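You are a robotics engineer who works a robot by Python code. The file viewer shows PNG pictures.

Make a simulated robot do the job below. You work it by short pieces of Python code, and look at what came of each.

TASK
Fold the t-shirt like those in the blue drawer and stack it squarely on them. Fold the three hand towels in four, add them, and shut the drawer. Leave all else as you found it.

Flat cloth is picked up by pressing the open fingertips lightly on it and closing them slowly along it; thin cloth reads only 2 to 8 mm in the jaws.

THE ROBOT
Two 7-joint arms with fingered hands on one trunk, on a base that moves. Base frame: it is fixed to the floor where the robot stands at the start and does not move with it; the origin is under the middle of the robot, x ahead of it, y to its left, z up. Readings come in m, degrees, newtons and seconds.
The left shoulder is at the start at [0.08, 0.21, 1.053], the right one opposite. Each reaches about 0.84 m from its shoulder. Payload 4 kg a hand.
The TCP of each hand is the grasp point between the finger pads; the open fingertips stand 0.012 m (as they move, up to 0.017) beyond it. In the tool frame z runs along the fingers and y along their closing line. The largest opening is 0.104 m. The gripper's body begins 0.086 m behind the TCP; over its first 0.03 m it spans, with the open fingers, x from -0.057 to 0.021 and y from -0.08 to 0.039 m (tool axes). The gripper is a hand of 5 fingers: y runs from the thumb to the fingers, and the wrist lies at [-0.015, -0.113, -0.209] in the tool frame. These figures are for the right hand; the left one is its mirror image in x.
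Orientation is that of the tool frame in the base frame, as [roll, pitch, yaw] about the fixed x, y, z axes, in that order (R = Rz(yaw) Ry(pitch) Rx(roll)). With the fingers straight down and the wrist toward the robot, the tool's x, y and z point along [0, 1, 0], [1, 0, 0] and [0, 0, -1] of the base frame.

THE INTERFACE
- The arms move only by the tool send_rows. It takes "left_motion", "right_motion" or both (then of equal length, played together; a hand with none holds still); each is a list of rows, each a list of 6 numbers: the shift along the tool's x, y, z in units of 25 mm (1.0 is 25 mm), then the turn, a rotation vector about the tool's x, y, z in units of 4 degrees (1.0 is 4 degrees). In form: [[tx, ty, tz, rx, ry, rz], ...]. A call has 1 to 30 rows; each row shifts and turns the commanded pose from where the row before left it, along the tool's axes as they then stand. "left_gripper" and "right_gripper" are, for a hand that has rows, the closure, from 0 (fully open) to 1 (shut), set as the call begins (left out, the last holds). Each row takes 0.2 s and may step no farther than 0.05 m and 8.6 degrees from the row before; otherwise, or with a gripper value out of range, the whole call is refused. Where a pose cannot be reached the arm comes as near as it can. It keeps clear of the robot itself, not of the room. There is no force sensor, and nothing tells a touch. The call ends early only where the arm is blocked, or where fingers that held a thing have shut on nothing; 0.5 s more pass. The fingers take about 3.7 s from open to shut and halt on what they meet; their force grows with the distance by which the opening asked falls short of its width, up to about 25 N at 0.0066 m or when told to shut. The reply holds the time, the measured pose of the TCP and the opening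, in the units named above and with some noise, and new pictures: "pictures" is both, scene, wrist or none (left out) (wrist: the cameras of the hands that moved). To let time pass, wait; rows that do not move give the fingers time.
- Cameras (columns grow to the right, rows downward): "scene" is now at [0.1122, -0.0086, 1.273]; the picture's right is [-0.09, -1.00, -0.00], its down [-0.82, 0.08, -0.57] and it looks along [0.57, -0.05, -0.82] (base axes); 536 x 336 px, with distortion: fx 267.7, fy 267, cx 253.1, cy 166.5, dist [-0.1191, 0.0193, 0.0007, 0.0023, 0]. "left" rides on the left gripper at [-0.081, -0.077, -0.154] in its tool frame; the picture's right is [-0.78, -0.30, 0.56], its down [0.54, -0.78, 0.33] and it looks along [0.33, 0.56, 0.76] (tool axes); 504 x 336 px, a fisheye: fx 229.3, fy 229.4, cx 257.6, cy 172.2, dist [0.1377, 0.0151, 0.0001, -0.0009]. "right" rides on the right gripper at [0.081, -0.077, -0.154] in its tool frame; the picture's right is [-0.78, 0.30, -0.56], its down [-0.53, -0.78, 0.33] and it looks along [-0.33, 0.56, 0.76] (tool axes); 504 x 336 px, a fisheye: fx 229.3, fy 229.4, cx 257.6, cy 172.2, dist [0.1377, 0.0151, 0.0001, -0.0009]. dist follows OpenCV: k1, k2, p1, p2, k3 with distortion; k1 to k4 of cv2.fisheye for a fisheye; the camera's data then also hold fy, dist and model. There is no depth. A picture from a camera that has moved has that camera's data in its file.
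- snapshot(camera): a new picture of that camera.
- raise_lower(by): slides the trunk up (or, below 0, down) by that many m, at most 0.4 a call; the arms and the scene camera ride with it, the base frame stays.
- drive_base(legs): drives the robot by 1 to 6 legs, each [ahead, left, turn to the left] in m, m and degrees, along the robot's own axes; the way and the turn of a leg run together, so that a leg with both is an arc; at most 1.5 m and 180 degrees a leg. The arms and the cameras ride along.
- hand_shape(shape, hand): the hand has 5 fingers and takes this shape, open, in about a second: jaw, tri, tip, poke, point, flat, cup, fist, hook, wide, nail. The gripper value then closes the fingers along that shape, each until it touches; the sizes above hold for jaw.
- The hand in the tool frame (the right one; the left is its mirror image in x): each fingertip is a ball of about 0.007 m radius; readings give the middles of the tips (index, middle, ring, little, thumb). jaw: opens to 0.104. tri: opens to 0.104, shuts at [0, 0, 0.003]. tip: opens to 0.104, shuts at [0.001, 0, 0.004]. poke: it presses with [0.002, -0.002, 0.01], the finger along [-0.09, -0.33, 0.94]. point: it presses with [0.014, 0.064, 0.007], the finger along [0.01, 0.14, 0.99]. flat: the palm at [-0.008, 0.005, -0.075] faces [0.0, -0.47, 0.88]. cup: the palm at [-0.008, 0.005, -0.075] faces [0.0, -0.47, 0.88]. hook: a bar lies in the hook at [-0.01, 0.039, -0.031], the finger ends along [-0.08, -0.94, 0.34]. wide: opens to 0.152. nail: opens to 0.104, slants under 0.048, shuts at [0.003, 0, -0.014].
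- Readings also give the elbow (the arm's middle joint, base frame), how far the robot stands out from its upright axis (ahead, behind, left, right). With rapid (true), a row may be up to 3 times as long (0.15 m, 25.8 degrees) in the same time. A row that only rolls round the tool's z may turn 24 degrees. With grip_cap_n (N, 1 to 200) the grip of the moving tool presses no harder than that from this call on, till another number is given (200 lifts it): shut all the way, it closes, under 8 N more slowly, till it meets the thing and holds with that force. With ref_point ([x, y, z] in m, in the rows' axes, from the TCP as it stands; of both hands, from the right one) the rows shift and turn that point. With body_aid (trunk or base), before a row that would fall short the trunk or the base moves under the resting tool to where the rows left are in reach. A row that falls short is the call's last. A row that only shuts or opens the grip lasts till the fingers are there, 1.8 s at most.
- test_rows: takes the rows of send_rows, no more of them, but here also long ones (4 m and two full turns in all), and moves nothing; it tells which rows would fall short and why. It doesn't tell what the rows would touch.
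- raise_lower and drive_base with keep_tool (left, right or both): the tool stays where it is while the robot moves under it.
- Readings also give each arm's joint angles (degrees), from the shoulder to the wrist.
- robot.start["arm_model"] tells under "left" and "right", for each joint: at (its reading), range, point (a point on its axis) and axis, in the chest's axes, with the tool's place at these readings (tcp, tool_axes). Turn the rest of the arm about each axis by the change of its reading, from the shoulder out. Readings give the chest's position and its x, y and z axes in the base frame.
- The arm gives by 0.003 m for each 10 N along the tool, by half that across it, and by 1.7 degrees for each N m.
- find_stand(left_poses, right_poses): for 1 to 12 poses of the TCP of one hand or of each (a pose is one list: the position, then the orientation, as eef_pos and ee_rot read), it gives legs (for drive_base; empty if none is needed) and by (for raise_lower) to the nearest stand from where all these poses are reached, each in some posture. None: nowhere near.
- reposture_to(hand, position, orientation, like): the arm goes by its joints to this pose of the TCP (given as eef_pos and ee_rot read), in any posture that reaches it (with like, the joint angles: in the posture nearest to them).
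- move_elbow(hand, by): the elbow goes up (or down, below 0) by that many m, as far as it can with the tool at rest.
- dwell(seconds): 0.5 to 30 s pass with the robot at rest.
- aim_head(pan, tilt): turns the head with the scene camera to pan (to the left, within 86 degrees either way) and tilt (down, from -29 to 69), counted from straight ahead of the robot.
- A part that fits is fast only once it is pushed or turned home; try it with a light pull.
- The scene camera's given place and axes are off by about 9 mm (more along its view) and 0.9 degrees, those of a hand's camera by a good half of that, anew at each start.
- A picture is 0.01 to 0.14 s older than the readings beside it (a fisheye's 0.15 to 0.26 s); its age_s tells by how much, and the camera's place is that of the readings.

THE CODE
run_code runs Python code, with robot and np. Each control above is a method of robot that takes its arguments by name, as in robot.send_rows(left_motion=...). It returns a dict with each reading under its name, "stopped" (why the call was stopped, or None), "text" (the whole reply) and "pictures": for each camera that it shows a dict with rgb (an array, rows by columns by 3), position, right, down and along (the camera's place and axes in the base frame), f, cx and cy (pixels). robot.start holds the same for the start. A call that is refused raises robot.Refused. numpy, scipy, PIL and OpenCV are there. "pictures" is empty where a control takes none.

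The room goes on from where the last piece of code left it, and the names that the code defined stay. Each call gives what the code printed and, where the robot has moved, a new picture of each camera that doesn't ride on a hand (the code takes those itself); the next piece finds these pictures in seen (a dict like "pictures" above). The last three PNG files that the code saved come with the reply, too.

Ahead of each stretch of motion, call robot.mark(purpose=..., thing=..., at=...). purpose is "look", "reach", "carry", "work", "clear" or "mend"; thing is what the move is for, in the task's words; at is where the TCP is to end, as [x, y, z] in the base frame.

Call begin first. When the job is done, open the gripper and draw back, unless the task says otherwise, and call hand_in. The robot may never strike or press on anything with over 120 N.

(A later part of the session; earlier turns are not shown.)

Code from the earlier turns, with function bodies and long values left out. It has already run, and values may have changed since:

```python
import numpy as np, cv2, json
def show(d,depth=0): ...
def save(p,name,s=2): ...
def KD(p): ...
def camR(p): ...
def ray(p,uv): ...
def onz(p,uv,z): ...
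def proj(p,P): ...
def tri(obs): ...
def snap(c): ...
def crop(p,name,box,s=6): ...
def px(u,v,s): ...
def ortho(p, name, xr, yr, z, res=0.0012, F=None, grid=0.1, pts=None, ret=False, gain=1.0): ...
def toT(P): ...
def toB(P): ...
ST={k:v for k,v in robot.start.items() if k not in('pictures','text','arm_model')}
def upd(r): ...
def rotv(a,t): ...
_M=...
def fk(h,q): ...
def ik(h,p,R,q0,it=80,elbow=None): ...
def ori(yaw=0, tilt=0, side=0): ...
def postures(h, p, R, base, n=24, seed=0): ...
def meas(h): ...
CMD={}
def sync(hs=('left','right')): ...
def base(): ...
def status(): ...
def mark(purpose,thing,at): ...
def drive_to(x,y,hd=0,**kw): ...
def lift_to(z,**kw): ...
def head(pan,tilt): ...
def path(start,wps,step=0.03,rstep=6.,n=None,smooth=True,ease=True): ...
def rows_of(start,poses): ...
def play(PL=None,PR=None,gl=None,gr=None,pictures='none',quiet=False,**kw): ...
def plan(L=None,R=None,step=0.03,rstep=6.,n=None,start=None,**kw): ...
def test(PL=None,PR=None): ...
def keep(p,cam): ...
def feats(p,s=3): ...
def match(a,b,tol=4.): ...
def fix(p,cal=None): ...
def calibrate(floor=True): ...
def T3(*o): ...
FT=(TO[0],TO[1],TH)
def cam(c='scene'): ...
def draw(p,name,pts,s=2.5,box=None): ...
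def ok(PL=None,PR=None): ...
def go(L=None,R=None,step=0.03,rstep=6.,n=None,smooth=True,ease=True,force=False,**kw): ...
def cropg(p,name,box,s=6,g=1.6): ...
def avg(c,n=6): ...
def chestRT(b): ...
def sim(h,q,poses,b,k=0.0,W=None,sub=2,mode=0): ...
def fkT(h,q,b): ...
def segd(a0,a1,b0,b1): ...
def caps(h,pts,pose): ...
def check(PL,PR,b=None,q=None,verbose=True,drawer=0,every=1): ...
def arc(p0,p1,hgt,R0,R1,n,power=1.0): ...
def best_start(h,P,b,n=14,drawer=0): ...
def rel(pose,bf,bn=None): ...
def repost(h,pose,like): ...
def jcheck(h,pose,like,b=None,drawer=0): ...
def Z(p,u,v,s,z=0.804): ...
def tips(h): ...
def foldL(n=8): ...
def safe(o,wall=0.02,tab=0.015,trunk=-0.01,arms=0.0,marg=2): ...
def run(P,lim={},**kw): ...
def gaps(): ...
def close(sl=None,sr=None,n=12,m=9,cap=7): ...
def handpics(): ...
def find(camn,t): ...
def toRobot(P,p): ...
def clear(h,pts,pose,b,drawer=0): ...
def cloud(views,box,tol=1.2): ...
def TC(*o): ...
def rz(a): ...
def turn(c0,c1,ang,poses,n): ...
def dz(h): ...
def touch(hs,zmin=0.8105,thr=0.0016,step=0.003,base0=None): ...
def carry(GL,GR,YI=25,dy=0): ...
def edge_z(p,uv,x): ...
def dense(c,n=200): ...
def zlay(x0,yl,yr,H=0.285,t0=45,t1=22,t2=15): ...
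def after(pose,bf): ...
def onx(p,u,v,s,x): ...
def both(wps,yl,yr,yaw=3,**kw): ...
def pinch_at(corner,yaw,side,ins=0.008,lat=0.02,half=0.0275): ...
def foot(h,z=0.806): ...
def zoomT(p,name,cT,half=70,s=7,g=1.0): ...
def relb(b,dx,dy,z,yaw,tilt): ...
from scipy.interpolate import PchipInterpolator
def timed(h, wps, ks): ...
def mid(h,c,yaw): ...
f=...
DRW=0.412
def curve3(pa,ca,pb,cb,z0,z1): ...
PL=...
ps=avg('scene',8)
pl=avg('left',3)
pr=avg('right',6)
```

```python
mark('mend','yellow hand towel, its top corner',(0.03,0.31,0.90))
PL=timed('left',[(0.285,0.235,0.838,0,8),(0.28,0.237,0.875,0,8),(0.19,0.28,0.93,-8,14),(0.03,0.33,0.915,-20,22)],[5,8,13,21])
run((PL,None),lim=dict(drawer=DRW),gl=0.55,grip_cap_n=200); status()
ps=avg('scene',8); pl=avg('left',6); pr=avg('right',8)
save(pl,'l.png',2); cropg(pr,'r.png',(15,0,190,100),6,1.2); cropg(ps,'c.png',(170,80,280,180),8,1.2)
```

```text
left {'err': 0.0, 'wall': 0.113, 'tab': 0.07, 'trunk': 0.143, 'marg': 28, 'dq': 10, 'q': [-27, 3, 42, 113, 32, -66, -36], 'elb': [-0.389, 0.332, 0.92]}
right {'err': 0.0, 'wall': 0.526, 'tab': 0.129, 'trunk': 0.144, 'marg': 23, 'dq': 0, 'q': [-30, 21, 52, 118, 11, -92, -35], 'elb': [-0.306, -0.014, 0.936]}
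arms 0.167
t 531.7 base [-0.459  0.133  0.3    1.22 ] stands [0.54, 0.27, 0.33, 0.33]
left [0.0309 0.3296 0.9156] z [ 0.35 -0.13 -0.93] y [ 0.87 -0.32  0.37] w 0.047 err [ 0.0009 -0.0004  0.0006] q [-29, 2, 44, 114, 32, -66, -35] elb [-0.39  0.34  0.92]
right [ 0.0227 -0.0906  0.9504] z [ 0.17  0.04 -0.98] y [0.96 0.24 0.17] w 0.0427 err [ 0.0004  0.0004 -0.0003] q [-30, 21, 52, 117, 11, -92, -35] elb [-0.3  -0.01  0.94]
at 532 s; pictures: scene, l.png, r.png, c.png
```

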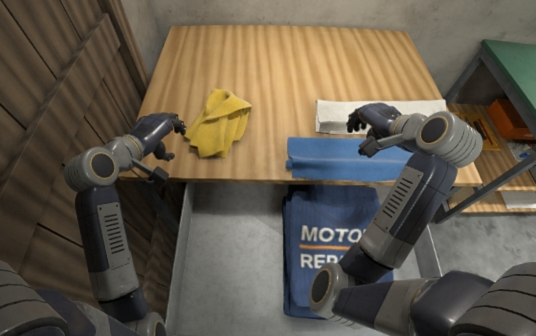

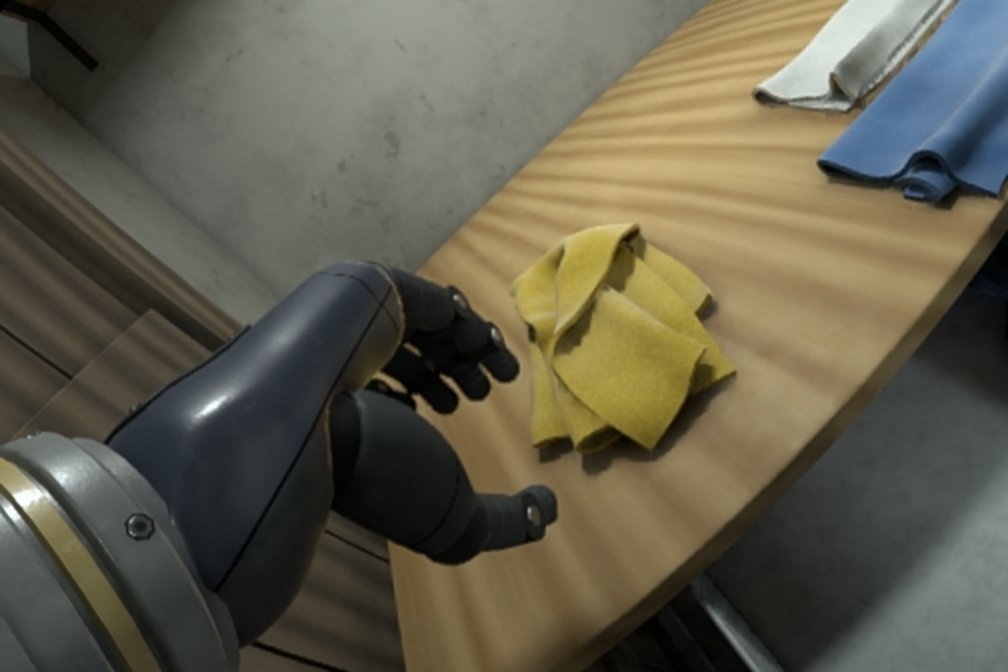

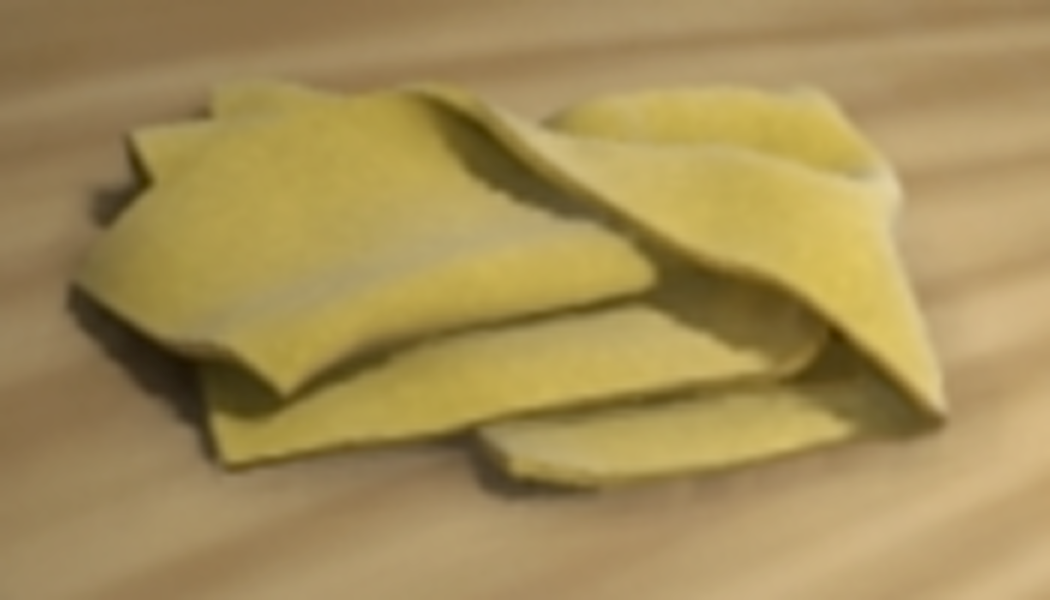

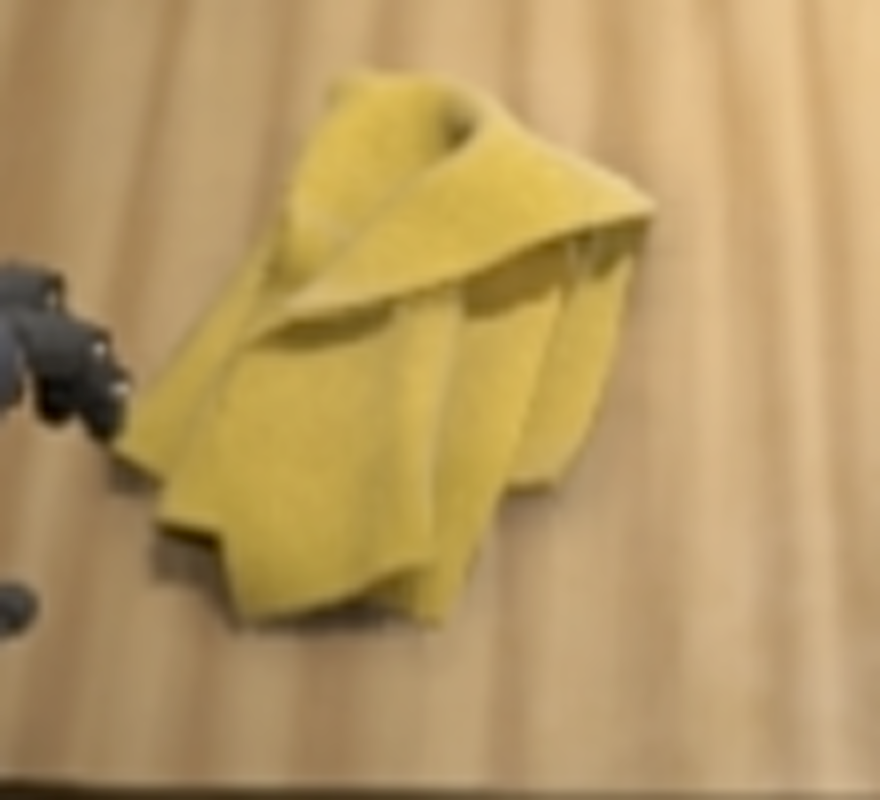

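```python
S=lambda u,v:(ps,u/8+170,v/8+80,1); Rr=lambda u,v:(pr,u/6+15,v/6,1); Lf=lambda u,v:(pl,u,v,2)
print('A',T3(S(240,622),Rr(72,287),Lf(651,450)))
print('E',T3(S(435,560),Rr(285,395),Lf(705,349)))
print('B',T3(S(440,625),Rr(222,465),Lf(737,373)))
print('F1',T3(S(158,520),Rr(128,135),Lf(580,452)))
print('C',T3(S(555,485),Rr(515,470),Lf(712,296)))
print('Zturn',T3(S(250,335),Rr(420,92),Lf(555,340)))
cropg(pl,'l.png',(245,100,385,245),7,1.3)
ortho(pl,'o1.png',(0.0,0.22),(0.16,0.38),0.815,F=FT,res=0.0003,grid=0.02,gain=1.3)
```

```text
A (array([0.0605, 0.293 , 0.8101]), [[0.0, -0.4], [-0.6, 0.5], [-0.0, 0.1]])
E (array([0.0783, 0.2254, 0.8214]), [[-0.2, -0.0], [-0.2, 0.6], [-0.3, -0.5]])
B (array([0.06  , 0.2234, 0.8075]), [[-0.1, 0.1], [-0.6, 0.9], [-1.1, -0.9]])
F1 (array([0.0919, 0.3254, 0.824 ]), [[-0.5, 0.3], [-0.9, 1.8], [-1.6, -2.5]])
C (array([0.1178, 0.1859, 0.8129]), [[-0.3, -0.1], [-0.5, 1.2], [-0.7, -0.9]])
Zturn (array([0.1537, 0.2897, 0.8533]), [[1.3, -0.1], [-0.7, -0.6], [-1.3, 1.5]])
at 532 s; pictures: l.png, o1.png
```

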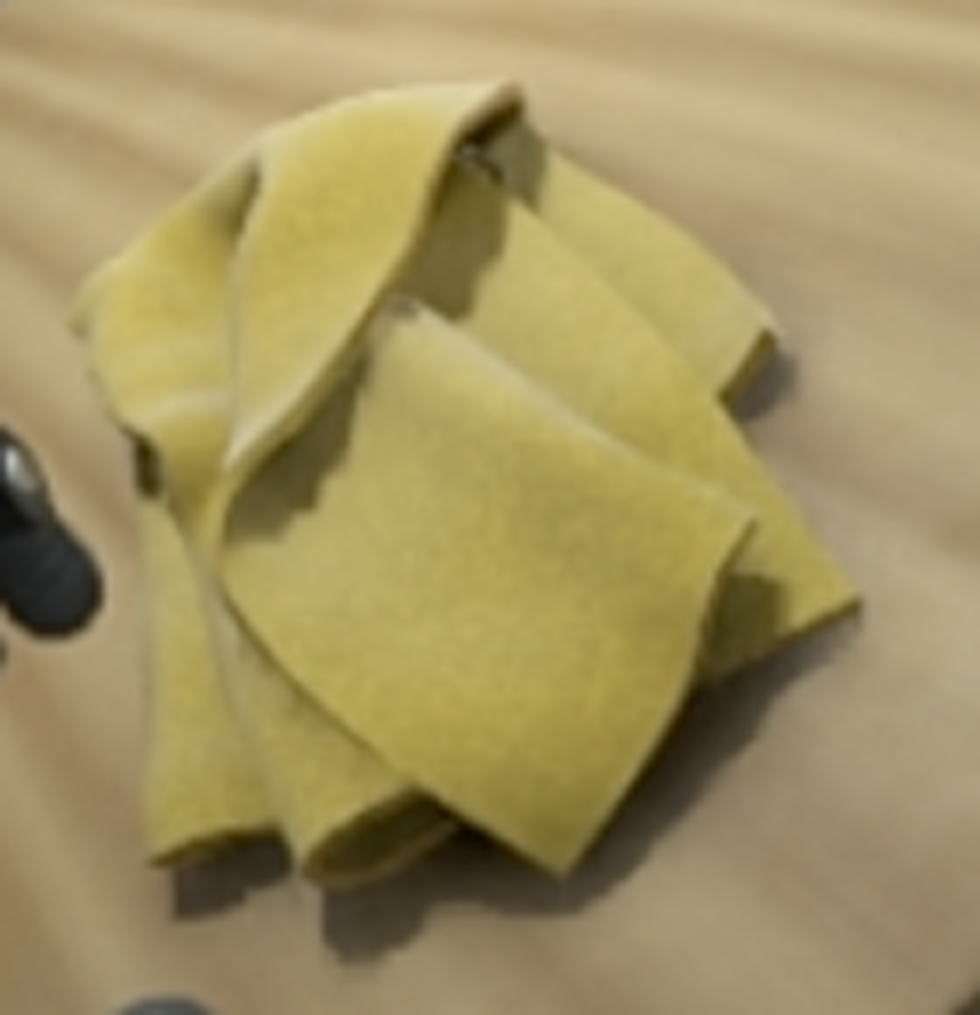

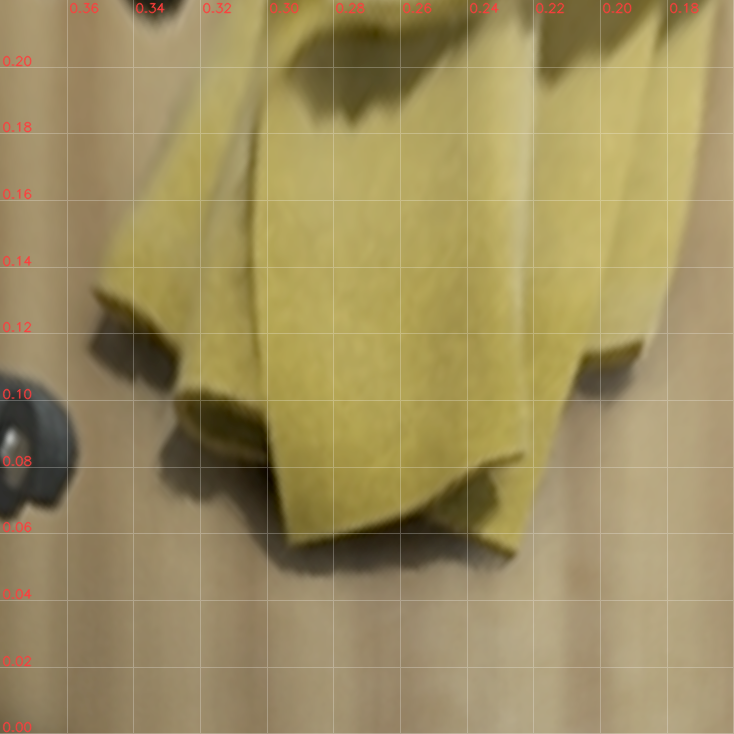

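```python
def flipR(x,y0,y1,yaw=90,tend=55,h=0.15):
    L=y0-y1
    return [(x,y0-0.01,0.86,yaw,4),(x,y0-0.18*L,0.802+0.8*h,yaw,14),(x,y0-0.5*L,0.802+h+0.01,yaw,30),(x,y0-0.82*L,0.802+0.7*h,yaw,45),(x,y1,0.838,yaw,tend)]
def poses(wps,ks,start):
    f_=PchipInterpolator([0]+list(ks),np.array([start]+[list(w) for w in wps],float))
    return [(f_(k)[:3],ori(f_(k)[3],f_(k)[4])) for k in range(1,ks[-1]+1)]
for bf in [(-0.42,-0.19,0,1.22),(-0.39,-0.19,0,1.22),(-0.39,-0.15,0,1.22),(-0.39,-0.19,0,1.17),(-0.39,-0.15,0,1.17),(-0.40,-0.22,12,1.2)]:
    st={h:after(CMD[h],bf) for h in('left','right')}
    P1=path(st['right'],[((0.08,-0.36,0.82),ori(5,0)),((0.08,-0.3,0.9),ori(30,3)),((0.07,0.022,0.87),ori(88,2)),((0.07,0.022,0.815),ori(90,2))])
    P2=poses(flipR(0.07,0.022,-0.375),[3,8,14,20,26],[0.07,0.022,0.815,90,2])
    PR=P1+P2
    lp=relb(bf,0.42,0.33,0.97,0,20); lp=(np.array(lp[0]),lp[1]); PL=path(st['left'],[lp],n=len(PR))
    o=check(PL,PR,b=bf,drawer=DRW,verbose=False); print(bf,f(o),o['right']['elb'].round(2),round(o['right']['tab'],3))
```

```text
(-0.42, -0.19, 0, 1.22) (np.float64(0.0), np.float64(0.13), 1, 13, [26, 49, 3, 9, 74, -113, -124], np.float64(-0.01)) [-0.15 -0.49  1.01] 0.022
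(-0.39, -0.19, 0, 1.22) (np.float64(0.0), np.float64(0.12), 1, 9, [32, 38, -12, 27, 89, -114, -116], np.float64(-0.03)) [-0.17 -0.49  0.97] 0.022
(-0.39, -0.15, 0, 1.22) (np.float64(0.0), np.float64(0.13), 1, 15, [39, 47, -43, 15, 113, -114, -123], np.float64(0.01)) [-0.16 -0.5   1.01] 0.022
(-0.39, -0.19, 0, 1.17) (np.float64(0.0), np.float64(0.12), 1, 8, [35, 35, -15, 43, 95, -114, -103], np.float64(-0.03)) [-0.19 -0.49  0.91] 0.022
(-0.39, -0.15, 0, 1.17) (np.float64(0.0), np.float64(0.13), 1, 8, [44, 42, -34, 35, 107, -114, -108], np.float64(0.01)) [-0.18 -0.5   0.94] 0.022
(-0.4, -0.22, 12, 1.2) (np.float64(0.0), np.float64(0.13), 1, 11, [50, 29, -19, 46, 94, -114, -107], np.float64(0.06)) [-0.18 -0.49  0.93] 0.022
at 532 s; pictures: none, as the robot has not moved
```

```python
import inspect
print(status())
p=avg('scene',4)
save(p,'s0.png',2)
ortho(p,'o0.png',(-0.1,0.5),(-0.56,0.5),0.805,F=FT,res=0.001,grid=0.05)
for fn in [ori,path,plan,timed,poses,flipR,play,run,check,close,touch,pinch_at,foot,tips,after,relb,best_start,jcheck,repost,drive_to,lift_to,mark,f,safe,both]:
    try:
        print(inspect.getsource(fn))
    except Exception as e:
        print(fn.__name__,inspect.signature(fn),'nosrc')
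```

```text
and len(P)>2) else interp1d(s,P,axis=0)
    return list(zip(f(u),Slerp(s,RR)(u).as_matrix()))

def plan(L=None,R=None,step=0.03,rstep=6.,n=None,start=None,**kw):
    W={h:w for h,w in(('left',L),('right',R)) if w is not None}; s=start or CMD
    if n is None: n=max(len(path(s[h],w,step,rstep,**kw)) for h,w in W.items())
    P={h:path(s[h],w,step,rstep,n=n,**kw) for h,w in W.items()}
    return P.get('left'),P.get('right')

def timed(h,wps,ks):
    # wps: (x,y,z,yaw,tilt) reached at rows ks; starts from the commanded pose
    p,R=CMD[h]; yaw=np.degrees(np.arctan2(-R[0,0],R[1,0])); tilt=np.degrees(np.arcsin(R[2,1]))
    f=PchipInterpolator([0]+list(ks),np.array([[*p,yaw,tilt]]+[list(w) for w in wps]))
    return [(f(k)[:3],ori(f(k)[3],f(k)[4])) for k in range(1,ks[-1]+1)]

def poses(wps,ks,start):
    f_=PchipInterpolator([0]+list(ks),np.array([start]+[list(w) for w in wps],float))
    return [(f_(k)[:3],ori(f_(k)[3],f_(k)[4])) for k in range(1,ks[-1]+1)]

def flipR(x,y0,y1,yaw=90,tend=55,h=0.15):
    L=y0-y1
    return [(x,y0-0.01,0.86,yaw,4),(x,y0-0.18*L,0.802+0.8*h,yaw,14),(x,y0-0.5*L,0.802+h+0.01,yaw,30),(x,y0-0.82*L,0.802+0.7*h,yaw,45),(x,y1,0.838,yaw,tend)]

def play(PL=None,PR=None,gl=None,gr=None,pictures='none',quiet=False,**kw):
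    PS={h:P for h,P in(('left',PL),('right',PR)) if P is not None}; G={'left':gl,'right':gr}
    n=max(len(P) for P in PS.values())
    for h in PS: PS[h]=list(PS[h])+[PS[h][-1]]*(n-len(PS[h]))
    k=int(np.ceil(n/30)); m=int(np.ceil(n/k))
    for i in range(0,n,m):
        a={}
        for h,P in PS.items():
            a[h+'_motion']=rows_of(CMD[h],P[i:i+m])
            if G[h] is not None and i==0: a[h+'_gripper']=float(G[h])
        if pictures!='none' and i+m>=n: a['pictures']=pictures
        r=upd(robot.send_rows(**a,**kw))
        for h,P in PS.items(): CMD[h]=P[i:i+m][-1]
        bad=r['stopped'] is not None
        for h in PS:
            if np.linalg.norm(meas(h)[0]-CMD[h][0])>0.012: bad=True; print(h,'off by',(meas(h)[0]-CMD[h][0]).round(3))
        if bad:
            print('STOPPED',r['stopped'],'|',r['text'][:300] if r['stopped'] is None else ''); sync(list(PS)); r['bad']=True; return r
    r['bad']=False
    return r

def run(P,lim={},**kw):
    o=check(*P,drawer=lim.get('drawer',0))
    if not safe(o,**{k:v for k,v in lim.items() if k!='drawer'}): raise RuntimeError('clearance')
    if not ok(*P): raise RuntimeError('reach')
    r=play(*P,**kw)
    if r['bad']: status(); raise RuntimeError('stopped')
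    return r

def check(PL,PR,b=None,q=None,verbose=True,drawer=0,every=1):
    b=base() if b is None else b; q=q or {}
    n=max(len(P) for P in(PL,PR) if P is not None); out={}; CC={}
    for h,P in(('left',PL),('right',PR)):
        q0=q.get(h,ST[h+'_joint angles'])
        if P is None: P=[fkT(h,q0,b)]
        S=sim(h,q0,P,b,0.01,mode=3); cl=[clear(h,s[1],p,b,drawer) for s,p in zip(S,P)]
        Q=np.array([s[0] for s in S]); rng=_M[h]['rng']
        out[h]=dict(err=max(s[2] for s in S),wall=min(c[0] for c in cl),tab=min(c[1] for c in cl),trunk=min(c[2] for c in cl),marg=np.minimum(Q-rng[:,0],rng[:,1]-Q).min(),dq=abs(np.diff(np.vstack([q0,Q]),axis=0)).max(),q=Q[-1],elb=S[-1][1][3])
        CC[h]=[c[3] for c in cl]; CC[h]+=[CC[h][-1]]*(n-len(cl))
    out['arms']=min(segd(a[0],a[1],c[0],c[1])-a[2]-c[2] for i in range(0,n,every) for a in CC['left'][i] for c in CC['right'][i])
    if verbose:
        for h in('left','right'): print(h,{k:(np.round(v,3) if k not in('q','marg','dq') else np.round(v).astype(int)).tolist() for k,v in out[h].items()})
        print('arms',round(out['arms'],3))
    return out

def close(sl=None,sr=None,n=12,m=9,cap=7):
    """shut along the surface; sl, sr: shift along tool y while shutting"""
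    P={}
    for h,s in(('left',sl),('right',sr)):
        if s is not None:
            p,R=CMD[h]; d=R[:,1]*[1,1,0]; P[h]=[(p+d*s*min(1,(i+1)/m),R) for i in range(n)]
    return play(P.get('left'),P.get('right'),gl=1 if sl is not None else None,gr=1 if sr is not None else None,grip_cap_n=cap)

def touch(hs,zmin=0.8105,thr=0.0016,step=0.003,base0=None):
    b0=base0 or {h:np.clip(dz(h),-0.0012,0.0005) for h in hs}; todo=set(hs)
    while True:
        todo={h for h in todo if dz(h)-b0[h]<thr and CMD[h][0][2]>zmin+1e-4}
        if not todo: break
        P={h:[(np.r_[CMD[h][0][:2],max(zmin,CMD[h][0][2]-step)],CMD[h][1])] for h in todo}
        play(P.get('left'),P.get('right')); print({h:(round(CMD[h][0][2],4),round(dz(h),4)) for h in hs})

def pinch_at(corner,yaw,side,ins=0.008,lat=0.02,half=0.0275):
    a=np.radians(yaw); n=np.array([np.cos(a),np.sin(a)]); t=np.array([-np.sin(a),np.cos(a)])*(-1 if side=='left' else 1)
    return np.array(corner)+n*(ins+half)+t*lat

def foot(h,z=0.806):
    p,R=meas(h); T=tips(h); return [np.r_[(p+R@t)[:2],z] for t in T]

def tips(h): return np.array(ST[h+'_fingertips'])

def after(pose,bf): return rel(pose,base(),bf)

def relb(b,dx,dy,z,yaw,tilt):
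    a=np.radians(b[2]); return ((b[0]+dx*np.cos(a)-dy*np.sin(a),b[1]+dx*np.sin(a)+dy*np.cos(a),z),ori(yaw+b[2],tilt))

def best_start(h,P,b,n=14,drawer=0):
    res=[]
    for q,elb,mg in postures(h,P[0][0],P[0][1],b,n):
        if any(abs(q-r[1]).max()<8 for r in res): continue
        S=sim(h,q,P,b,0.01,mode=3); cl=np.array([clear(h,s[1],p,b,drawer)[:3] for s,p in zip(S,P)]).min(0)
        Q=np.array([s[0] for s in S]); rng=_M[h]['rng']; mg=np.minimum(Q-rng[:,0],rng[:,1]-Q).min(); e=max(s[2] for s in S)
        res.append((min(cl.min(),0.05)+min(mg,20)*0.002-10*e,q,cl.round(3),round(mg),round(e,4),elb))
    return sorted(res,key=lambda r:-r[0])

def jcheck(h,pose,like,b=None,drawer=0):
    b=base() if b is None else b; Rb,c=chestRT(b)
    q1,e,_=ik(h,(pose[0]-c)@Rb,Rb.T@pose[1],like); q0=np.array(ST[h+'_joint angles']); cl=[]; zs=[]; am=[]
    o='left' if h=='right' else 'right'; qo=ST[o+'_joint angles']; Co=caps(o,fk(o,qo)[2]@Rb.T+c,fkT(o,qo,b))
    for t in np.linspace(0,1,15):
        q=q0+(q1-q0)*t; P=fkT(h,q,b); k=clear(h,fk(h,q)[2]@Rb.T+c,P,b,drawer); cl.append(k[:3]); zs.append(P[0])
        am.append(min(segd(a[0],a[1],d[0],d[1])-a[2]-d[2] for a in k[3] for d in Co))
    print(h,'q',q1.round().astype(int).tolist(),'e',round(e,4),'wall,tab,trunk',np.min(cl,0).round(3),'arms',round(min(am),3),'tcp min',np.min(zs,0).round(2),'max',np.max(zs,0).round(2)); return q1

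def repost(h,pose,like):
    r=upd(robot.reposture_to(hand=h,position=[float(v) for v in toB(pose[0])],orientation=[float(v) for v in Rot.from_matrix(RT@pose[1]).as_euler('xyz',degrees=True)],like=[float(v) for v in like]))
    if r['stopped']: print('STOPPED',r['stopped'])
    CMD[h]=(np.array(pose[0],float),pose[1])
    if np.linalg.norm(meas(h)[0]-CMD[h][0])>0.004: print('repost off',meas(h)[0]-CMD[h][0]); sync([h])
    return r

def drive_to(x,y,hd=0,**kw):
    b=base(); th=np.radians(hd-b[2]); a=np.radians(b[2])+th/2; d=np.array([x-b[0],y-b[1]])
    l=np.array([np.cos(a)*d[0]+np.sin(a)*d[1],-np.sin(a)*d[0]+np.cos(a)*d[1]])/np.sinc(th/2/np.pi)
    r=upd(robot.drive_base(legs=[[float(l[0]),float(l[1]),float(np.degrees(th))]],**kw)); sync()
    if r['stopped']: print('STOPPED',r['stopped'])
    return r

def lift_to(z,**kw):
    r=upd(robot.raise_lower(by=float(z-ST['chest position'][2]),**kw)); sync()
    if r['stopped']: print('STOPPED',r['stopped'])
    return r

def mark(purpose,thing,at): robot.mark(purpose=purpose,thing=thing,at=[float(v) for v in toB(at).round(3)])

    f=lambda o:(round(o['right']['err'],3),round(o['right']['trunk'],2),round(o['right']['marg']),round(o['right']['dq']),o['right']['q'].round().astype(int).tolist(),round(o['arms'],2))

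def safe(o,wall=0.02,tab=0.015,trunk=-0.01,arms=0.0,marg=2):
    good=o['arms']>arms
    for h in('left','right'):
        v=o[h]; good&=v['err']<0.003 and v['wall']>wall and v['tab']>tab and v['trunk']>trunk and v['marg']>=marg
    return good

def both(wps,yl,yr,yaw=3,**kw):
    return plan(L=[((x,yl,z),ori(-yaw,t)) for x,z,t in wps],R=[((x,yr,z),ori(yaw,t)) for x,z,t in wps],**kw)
at 532 s; pictures: s0.png, o0.png
```

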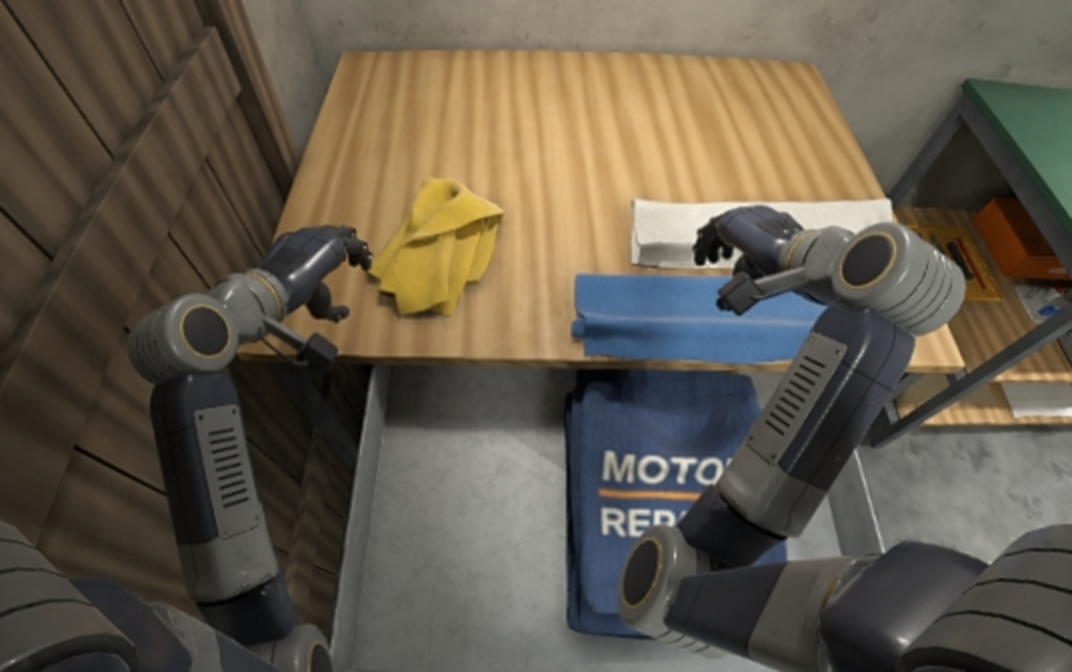

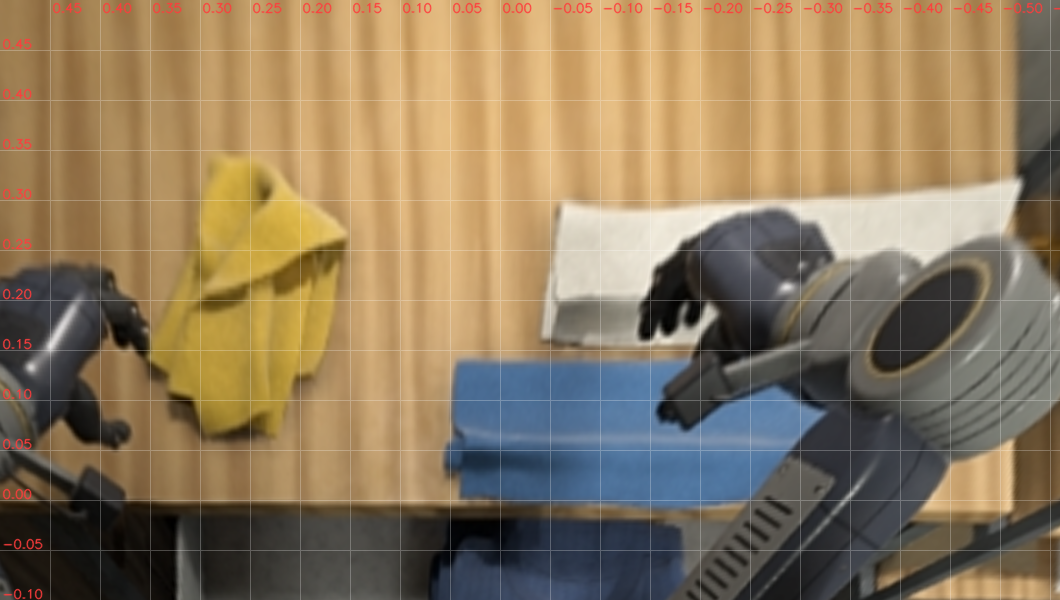

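```python
status()
cropg(p,'c1.png',(270,90,460,195),6,20)
```

```text
t 531.7 base [-0.459  0.133  0.3    1.22 ] stands [0.54, 0.27, 0.33, 0.33]
left [0.0309 0.3296 0.9156] z [ 0.35 -0.13 -0.93] y [ 0.87 -0.32  0.37] w 0.047 err [ 0.0009 -0.0004  0.0006] q [-29, 2, 44, 114, 32, -66, -35] elb [-0.39  0.34  0.92]
right [ 0.0227 -0.0906  0.9504] z [ 0.17  0.04 -0.98] y [0.96 0.24 0.17] w 0.0427 err [ 0.0004  0.0004 -0.0003] q [-30, 21, 52, 117, 11, -92, -35] elb [-0.3  -0.01  0.94]
at 532 s; pictures: c1.png
```

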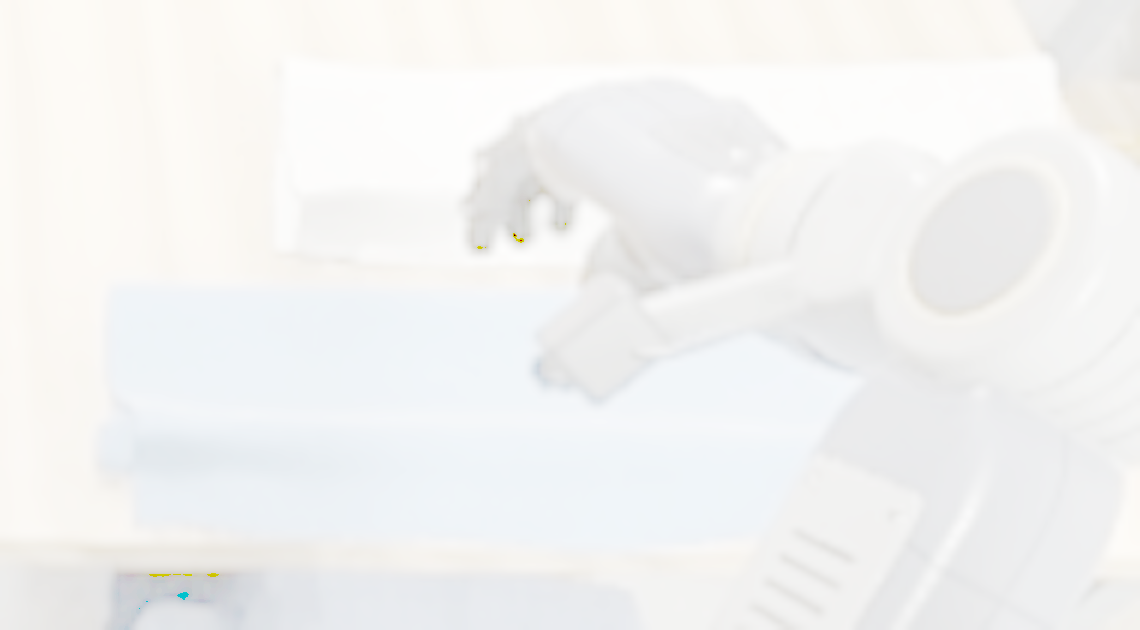

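```python
cropg(p,'c1.png',(270,90,460,195),6,1.0)
l_=avg('left',3); r_=avg('right',3)
save(l_,'l.png',2); save(r_,'r.png',2)
print(ST['left_joint angles'],_M['left']['rng'],_M['right']['rng'])
```

```text
[-28.8, 1.9, 43.7, 114.3, 32.0, -66.1, -35.3] [[-107.  107.]
 [ -66.  124.]
 [-147.  147.]
 [   2.  147.]
 [-164.  164.]
 [-115.  115.]
 [-172.  172.]] [[-107.  107.]
 [ -66.  124.]
 [-147.  147.]
 [   2.  147.]
 [-164.  164.]
 [-115.  115.]
 [-172.  172.]]
at 532 s; pictures: c1.png, l.png, r.png
```

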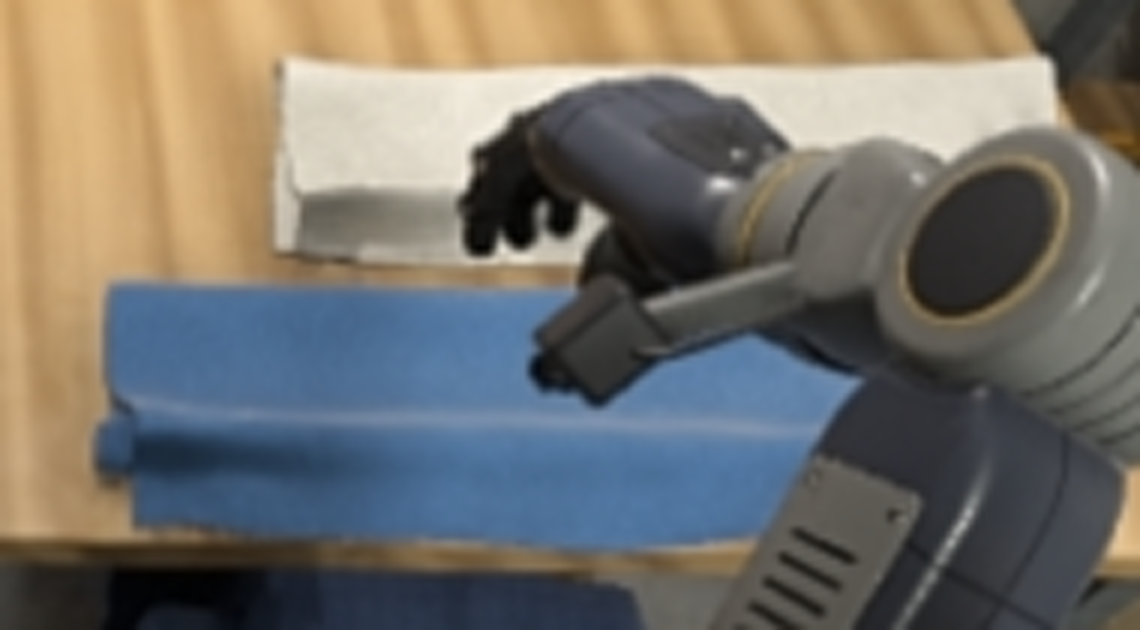

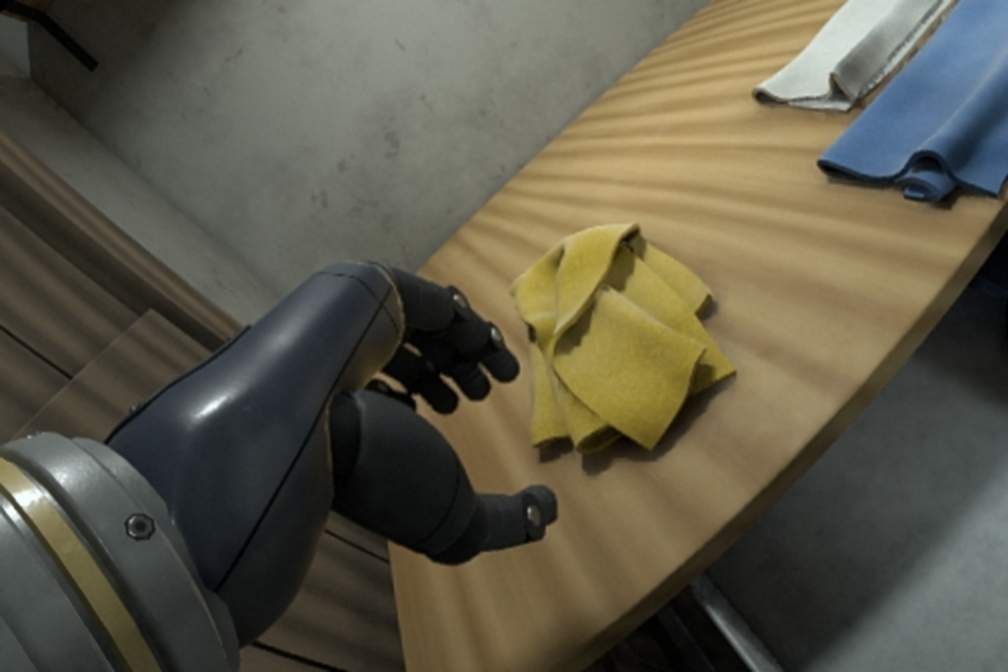

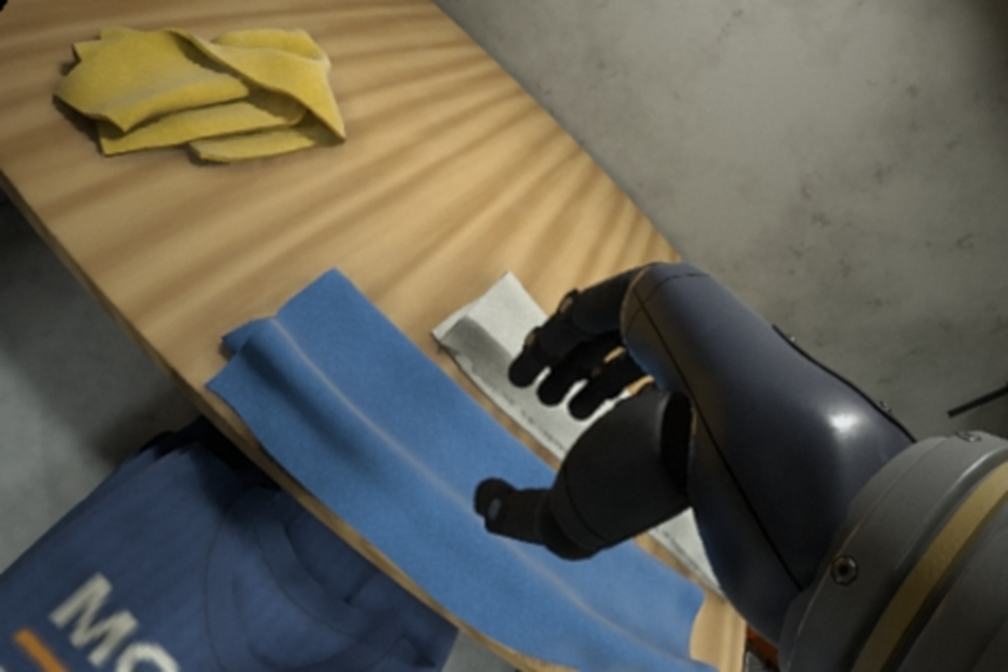

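```python
l_=avg('left',6)
cropg(l_,'l.png',(365,20,504,120),8,1.3)
status()
```

```text
t 531.7 base [-0.459  0.133  0.3    1.22 ] stands [0.54, 0.27, 0.33, 0.33]
left [0.0309 0.3296 0.9156] z [ 0.35 -0.13 -0.93] y [ 0.87 -0.32  0.37] w 0.047 err [ 0.0009 -0.0004  0.0006] q [-29, 2, 44, 114, 32, -66, -35] elb [-0.39  0.34  0.92]
right [ 0.0227 -0.0906  0.9504] z [ 0.17  0.04 -0.98] y [0.96 0.24 0.17] w 0.0427 err [ 0.0004  0.0004 -0.0003] q [-30, 21, 52, 117, 11, -92, -35] elb [-0.3  -0.01  0.94]
at 532 s; pictures: l.png
```

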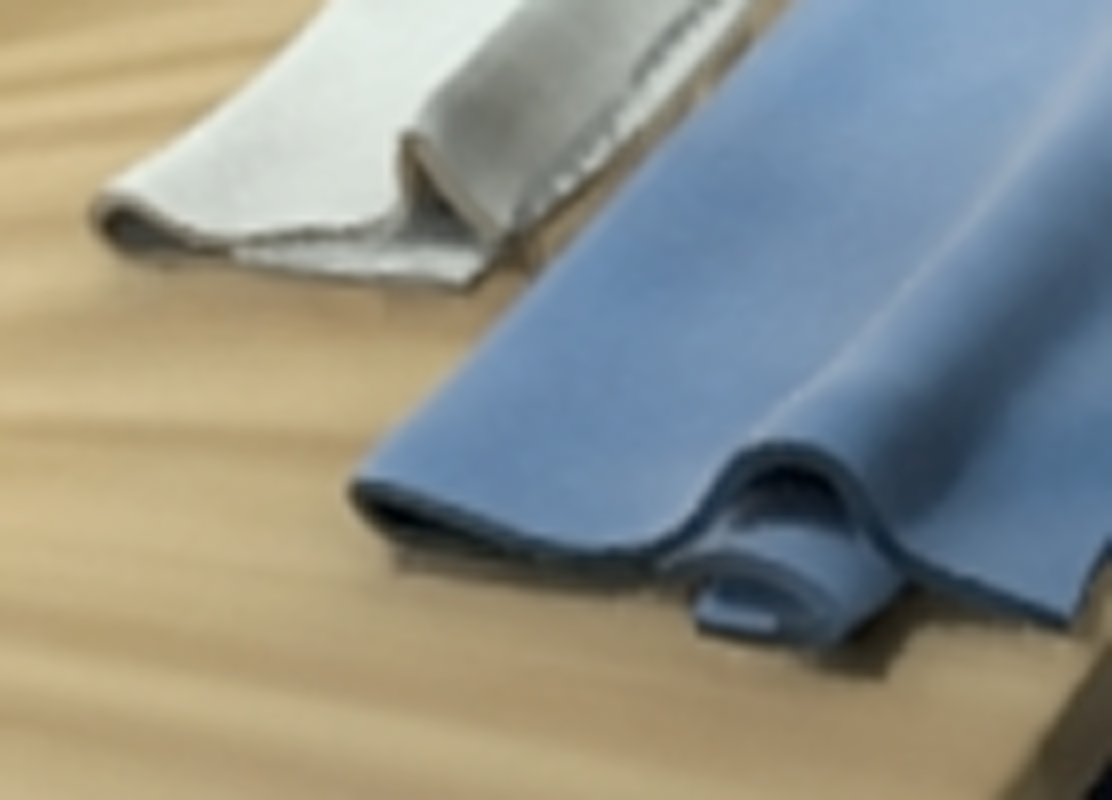

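```python
def flipW(x,ys,ye,yaw=90,tend=40,h=0.15,z0=0.8145):
    L=ys-ye
    return [(x,ys-0.004,0.85,yaw,3),(x,ys-0.16*L,0.802+0.75*h,yaw,0.25*tend),(x,ys-0.5*L,0.802+h,yaw,0.55*tend),(x,ys-0.84*L,0.802+0.68*h,yaw,0.85*tend),(x,ye,0.835,yaw,tend)]
res=[]
qR=np.array(ST['right_joint angles'])
for bx in(-0.39,-0.43):
  for by in(-0.17,-0.22,-0.27):
    for hd in(0,15,30):
      for cz in(1.15,1.22):
        b=np.array([bx,by,hd,cz])
        st=relb(b,0.50,-0.14,0.90,10,8)
        # approach from a neutral pose, then pinch, flip, regrip
        P0=path(relb(b,0.48,-0.224,0.95,14,10),[st,((0.07,0.02,0.87),ori(90,2)),((0.07,0.02,0.8145),ori(90,2))],0.04,8)
        P1=poses(flipW(0.07,0.037,-0.31),[2,5,9,13,17],(0.07,0.037,0.8145,90,2))
        P2=poses([(0.07,-0.37,0.86,90,25),(0.07,-0.33,0.82,90,2),(0.07,-0.27,1.06,70,5)],[3,7,14],(0.07,-0.31,0.835,90,40))
        P=P0+P1+P2
        S=sim('right',qR,P,b,0.01,mode=3); cl=np.array([clear('right',s[1],p,b,DRW)[:3] for s,p in zip(S,P)]).min(0)
        Q=np.array([s[0] for s in S]); rng=_M['right']['rng']; mg=np.minimum(Q-rng[:,0],rng[:,1]-Q).min(0); e=max(s[2] for s in S)
        res.append((b,round(e,4),cl.round(3),mg.round().astype(int)))
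for r in sorted(res,key=lambda r:(r[1]>0.002,-min(r[3].min(),25)*0.002-min(r[2].min(),0.04)))[:14]: print(r)
```

```text
(array([-0.39, -0.17,  0.  ,  1.15]), np.float64(0.0), array([0.484, 0.04 , 0.124]), array([ 57,  63, 102,  29,  86,   1,  81]))
(array([-0.39, -0.17,  0.  ,  1.22]), np.float64(0.0), array([0.484, 0.04 , 0.126]), array([55, 77, 96, 32, 99,  1, 66]))
(array([-0.39, -0.17, 15.  ,  1.15]), np.float64(0.0), array([0.484, 0.04 , 0.135]), array([ 37,  62, 100,  28,  76,   1,  84]))
(array([-0.39, -0.17, 15.  ,  1.22]), np.float64(0.0), array([0.484, 0.04 , 0.137]), array([43, 79, 96, 32, 87,  1, 69]))
(array([-0.39, -0.17, 30.  ,  1.15]), np.float64(0.0), array([0.484, 0.04 , 0.135]), array([ 3, 59, 84, 29, 66,  1, 83]))
(array([-0.39, -0.17, 30.  ,  1.22]), np.float64(0.0), array([0.484, 0.04 , 0.137]), array([ 5, 77, 87, 29, 76,  1, 69]))
(array([-0.39, -0.22,  0.  ,  1.15]), np.float64(0.0), array([0.484, 0.04 , 0.115]), array([ 54,  64, 102,  29,  94,   1,  81]))
(array([-0.39, -0.22,  0.  ,  1.22]), np.float64(0.0), array([0.484, 0.04 , 0.119]), array([ 53,  71,  96,  32, 108,   1,  66]))
(array([-0.39, -0.22, 15.  ,  1.15]), np.float64(0.0), array([0.484, 0.04 , 0.134]), array([ 50,  65, 102,  28,  83,   1,  85]))
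(array([-0.39, -0.22, 15.  ,  1.22]), np.float64(0.0), array([0.484, 0.04 , 0.134]), array([60, 81, 96, 32, 94,  1, 70]))
(array([-0.39, -0.22, 30.  ,  1.15]), np.float64(0.0), array([0.484, 0.04 , 0.135]), array([10, 62, 90, 28, 73,  1, 86]))
(array([-0.39, -0.22, 30.  ,  1.22]), np.float64(0.0), array([0.484, 0.04 , 0.137]), array([13, 76, 96, 26, 84,  1, 71]))
(array([-0.39, -0.27,  0.  ,  1.15]), np.float64(0.0), array([0.484, 0.04 , 0.106]), array([ 52,  59, 101,  27, 104,   1,  81]))
(array([-0.39, -0.27,  0.  ,  1.22]), np.float64(0.0), array([0.484, 0.04 , 0.11 ]), array([ 51,  60,  96,  14, 109,   1,  69]))
at 532 s; pictures: none, as the robot has not moved
```

```python
for b in (np.array([-0.40,-0.22,0,1.22]),np.array([-0.42,-0.2,0,1.25]),np.array([-0.40,-0.22,0,1.30])):
    P0=path(relb(b,0.48,-0.224,0.95,14,10),[((0.07,0.0,0.87),ori(80,6)),((0.07,0.02,0.8145),ori(90,2))],0.04,8)
    P1=poses(flipW(0.07,0.037,-0.31),[2,5,9,13,17],(0.07,0.037,0.8145,90,2))
    P2=poses([(0.07,-0.37,0.86,90,25),(0.07,-0.33,0.82,90,2),(0.07,-0.27,1.06,70,5)],[3,7,14],(0.07,-0.31,0.835,90,40))
    S=sim('right',qR,P0+P1+P2,b,0.01,mode=3)
    print(b,len(P0),len(P1),[int(s[0][5]) for s in S],'q4',[int(s[0][3]) for s in S][::3],max(s[2] for s in S))
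    print(S[len(P0)-1][0].round(),S[len(P0)+len(P1)-1][0].round(),S[len(P0)+len(P1)-1][1][[3,5]].round(2))
```

```text
[-0.4  -0.22  0.    1.22] 14 17 [-90, -89, -87, -86, -84, -82, -81, -79, -77, -75, -74, -72, -69, -66, -66, -69, -73, -79, -83, -88, -92, -96, -100, -103, -105, -108, -109, -111, -111, -112, -111, -114, -114, -114, -111, -108, -104, -102, -102, -103, -104, -107, -111, -114, -113] q4 [116, 110, 94, 73, 43, 37, 60, 76, 79, 69, 54, 66, 74, 78, 91] 2.0968805250953105e-10
[-46.  53.  22.  35.  18. -66. -66.] [  -7.   31.   41.   55.   52. -112. -107.] [[-0.18 -0.4   0.96]
 [ 0.08 -0.53  0.92]]
[-0.42 -0.2   0.    1.25] 14 17 [-83, -82, -81, -80, -79, -77, -76, -75, -73, -72, -71, -69, -65, -61, -61, -65, -70, -76, -81, -86, -90, -95, -99, -102, -104, -107, -109, -109, -110, -110, -108, -111, -113, -113, -111, -107, -103, -101, -100, -101, -103, -106, -110, -114, -113] q4 [114, 106, 90, 68, 36, 30, 55, 70, 70, 57, 38, 53, 64, 69, 85] 2.166854100129511e-09
[-42.  54.  24.  26.  18. -62. -72.] [   1.   37.   38.   39.   45. -109. -115.] [[-0.17 -0.4   1.  ]
 [ 0.08 -0.53  0.92]]
[-0.4  -0.22  0.    1.3 ] 14 17 [-71, -70, -70, -69, -68, -68, -67, -66, -64, -63, -62, -60, -55, -49, -49, -55, -61, -68, -73, -78, -82, -87, -91, -94, -97, -100, -102, -104, -104, -104, -103, -106, -108, -108, -105, -100, -95, -93, -93, -94, -96, -98, -102, -107, -112] q4 [109, 103, 87, 64, 27, 19, 51, 68, 69, 54, 32, 51, 62, 67, 86] 2.6585212148451157e-08
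[-41.  57.  24.  11.  20. -49. -77.] [   1.   34.   38.   32.   45. -103. -123.] [[-0.17 -0.42  1.04]
 [ 0.09 -0.53  0.92]]
at 532 s; pictures: none, as the robot has not moved
```

```python
for nm,(u,v,z) in dict(tip=(700,628,0.803),rollfront=(835,645,0.803),topcorner=(1072,622,0.804),fold=(352,490,0.81),crest=(790,445,0.83),tabedge=(1060,700,0.802)).items():
    print(nm,Z(l_,365+u/8,20+v/8,1,z))
b1=np.array([-0.41,-0.19,0,1.25])
st={h:after(CMD[h],b1) for h in CMD}; print({h:st[h][0].round(3) for h in st})
PL,PR=plan(L=[((0.09,-0.035,0.88),ori(-6,4)),((0.103,-0.04,0.83),ori(-6,2))],R=[((0.095,-0.315,0.88),ori(6,4)),((0.106,-0.31,0.83),ori(6,2))],start=st)
o=check(PL,PR,b=b1,drawer=DRW)
```

```text
tip [0.0541 0.0541 0.803 ]
rollfront [0.0315 0.0524 0.803 ]
topcorner [2.00e-04 3.90e-02 8.04e-01]
fold [0.1343 0.0384 0.81  ]
crest [0.042  0.0387 0.83  ]
tabedge [-0.0043  0.0536  0.802 ]
{'left': array([0.08 , 0.004, 0.945]), 'right': array([ 0.071, -0.417,  0.98 ])}
left {'err': 0.0, 'wall': 0.449, 'tab': 0.067, 'trunk': 0.143, 'marg': 34, 'dq': 8, 'q': [-37, 11, 36, 93, -3, -63, -7], 'elb': [-0.305, -0.015, 0.953]}
right {'err': 0.0, 'wall': 0.612, 'tab': 0.067, 'trunk': 0.137, 'marg': 26, 'dq': 8, 'q': [-49, 14, 45, 91, -7, -63, -4], 'elb': [-0.303, -0.345, 0.956]}
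arms 0.078
at 532 s; pictures: none, as the robot has not moved
```

```python
mark('reach','blue hand towel',(0.103,-0.04,0.83))
lift_to(1.25)
drive_to(-0.41,-0.19,0)
P=plan(L=[((0.095,-0.033,0.88),ori(-6,4)),((0.103,-0.04,0.83),ori(-6,2))],R=[((0.098,-0.325,0.88),ori(6,4)),((0.106,-0.31,0.83),ori(6,2))])
run(P,lim=dict(drawer=DRW),gl=0.78,gr=0.78,grip_cap_n=200)
status(); gaps()
p=avg('scene',3); save(p,'s0.png',2)
l_=avg('left',2); r_=avg('right',2)
draw(l_,'l.png',foot('left',0.808),2); draw(r_,'r.png',foot('right',0.808),2)
```

```text
left {'err': 0.0, 'wall': 0.446, 'tab': 0.067, 'trunk': 0.142, 'marg': 33, 'dq': 8, 'q': [-40, 11, 38, 93, -3, -63, -6], 'elb': [-0.305, -0.012, 0.953]}
right {'err': 0.0, 'wall': 0.612, 'tab': 0.067, 'trunk': 0.139, 'marg': 26, 'dq': 6, 'q': [-48, 14, 45, 92, -7, -63, -5], 'elb': [-0.303, -0.342, 0.956]}
arms 0.078
t 537.7 base [-0.408 -0.185 -0.1    1.25 ] stands [0.58, 0.27, 0.3, 0.3]
left [ 0.1031 -0.0401  0.83  ] z [ 0.03 -0.01 -1.  ] y [ 0.99 -0.11  0.03] w 0.0216 err [ 0.0001 -0.0001  0.    ] q [-39, 11, 38, 94, -3, -63, -6] elb [-0.31 -0.01  0.95]
right [ 0.1062 -0.3097  0.8302] z [ 0.04  0.   -1.  ] y [0.99 0.1  0.04] w 0.0216 err [0.0002 0.0003 0.0002] q [-47, 14, 44, 92, -7, -63, -4] elb [-0.3  -0.34  0.96]
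left gap idx/mid-thumb 0.0374 0.0369 dz 0.0 | right gap idx/mid-thumb 0.0383 0.0385 dz 0.0002 |
at 538 s; pictures: scene, s0.png, l.png, r.png
```

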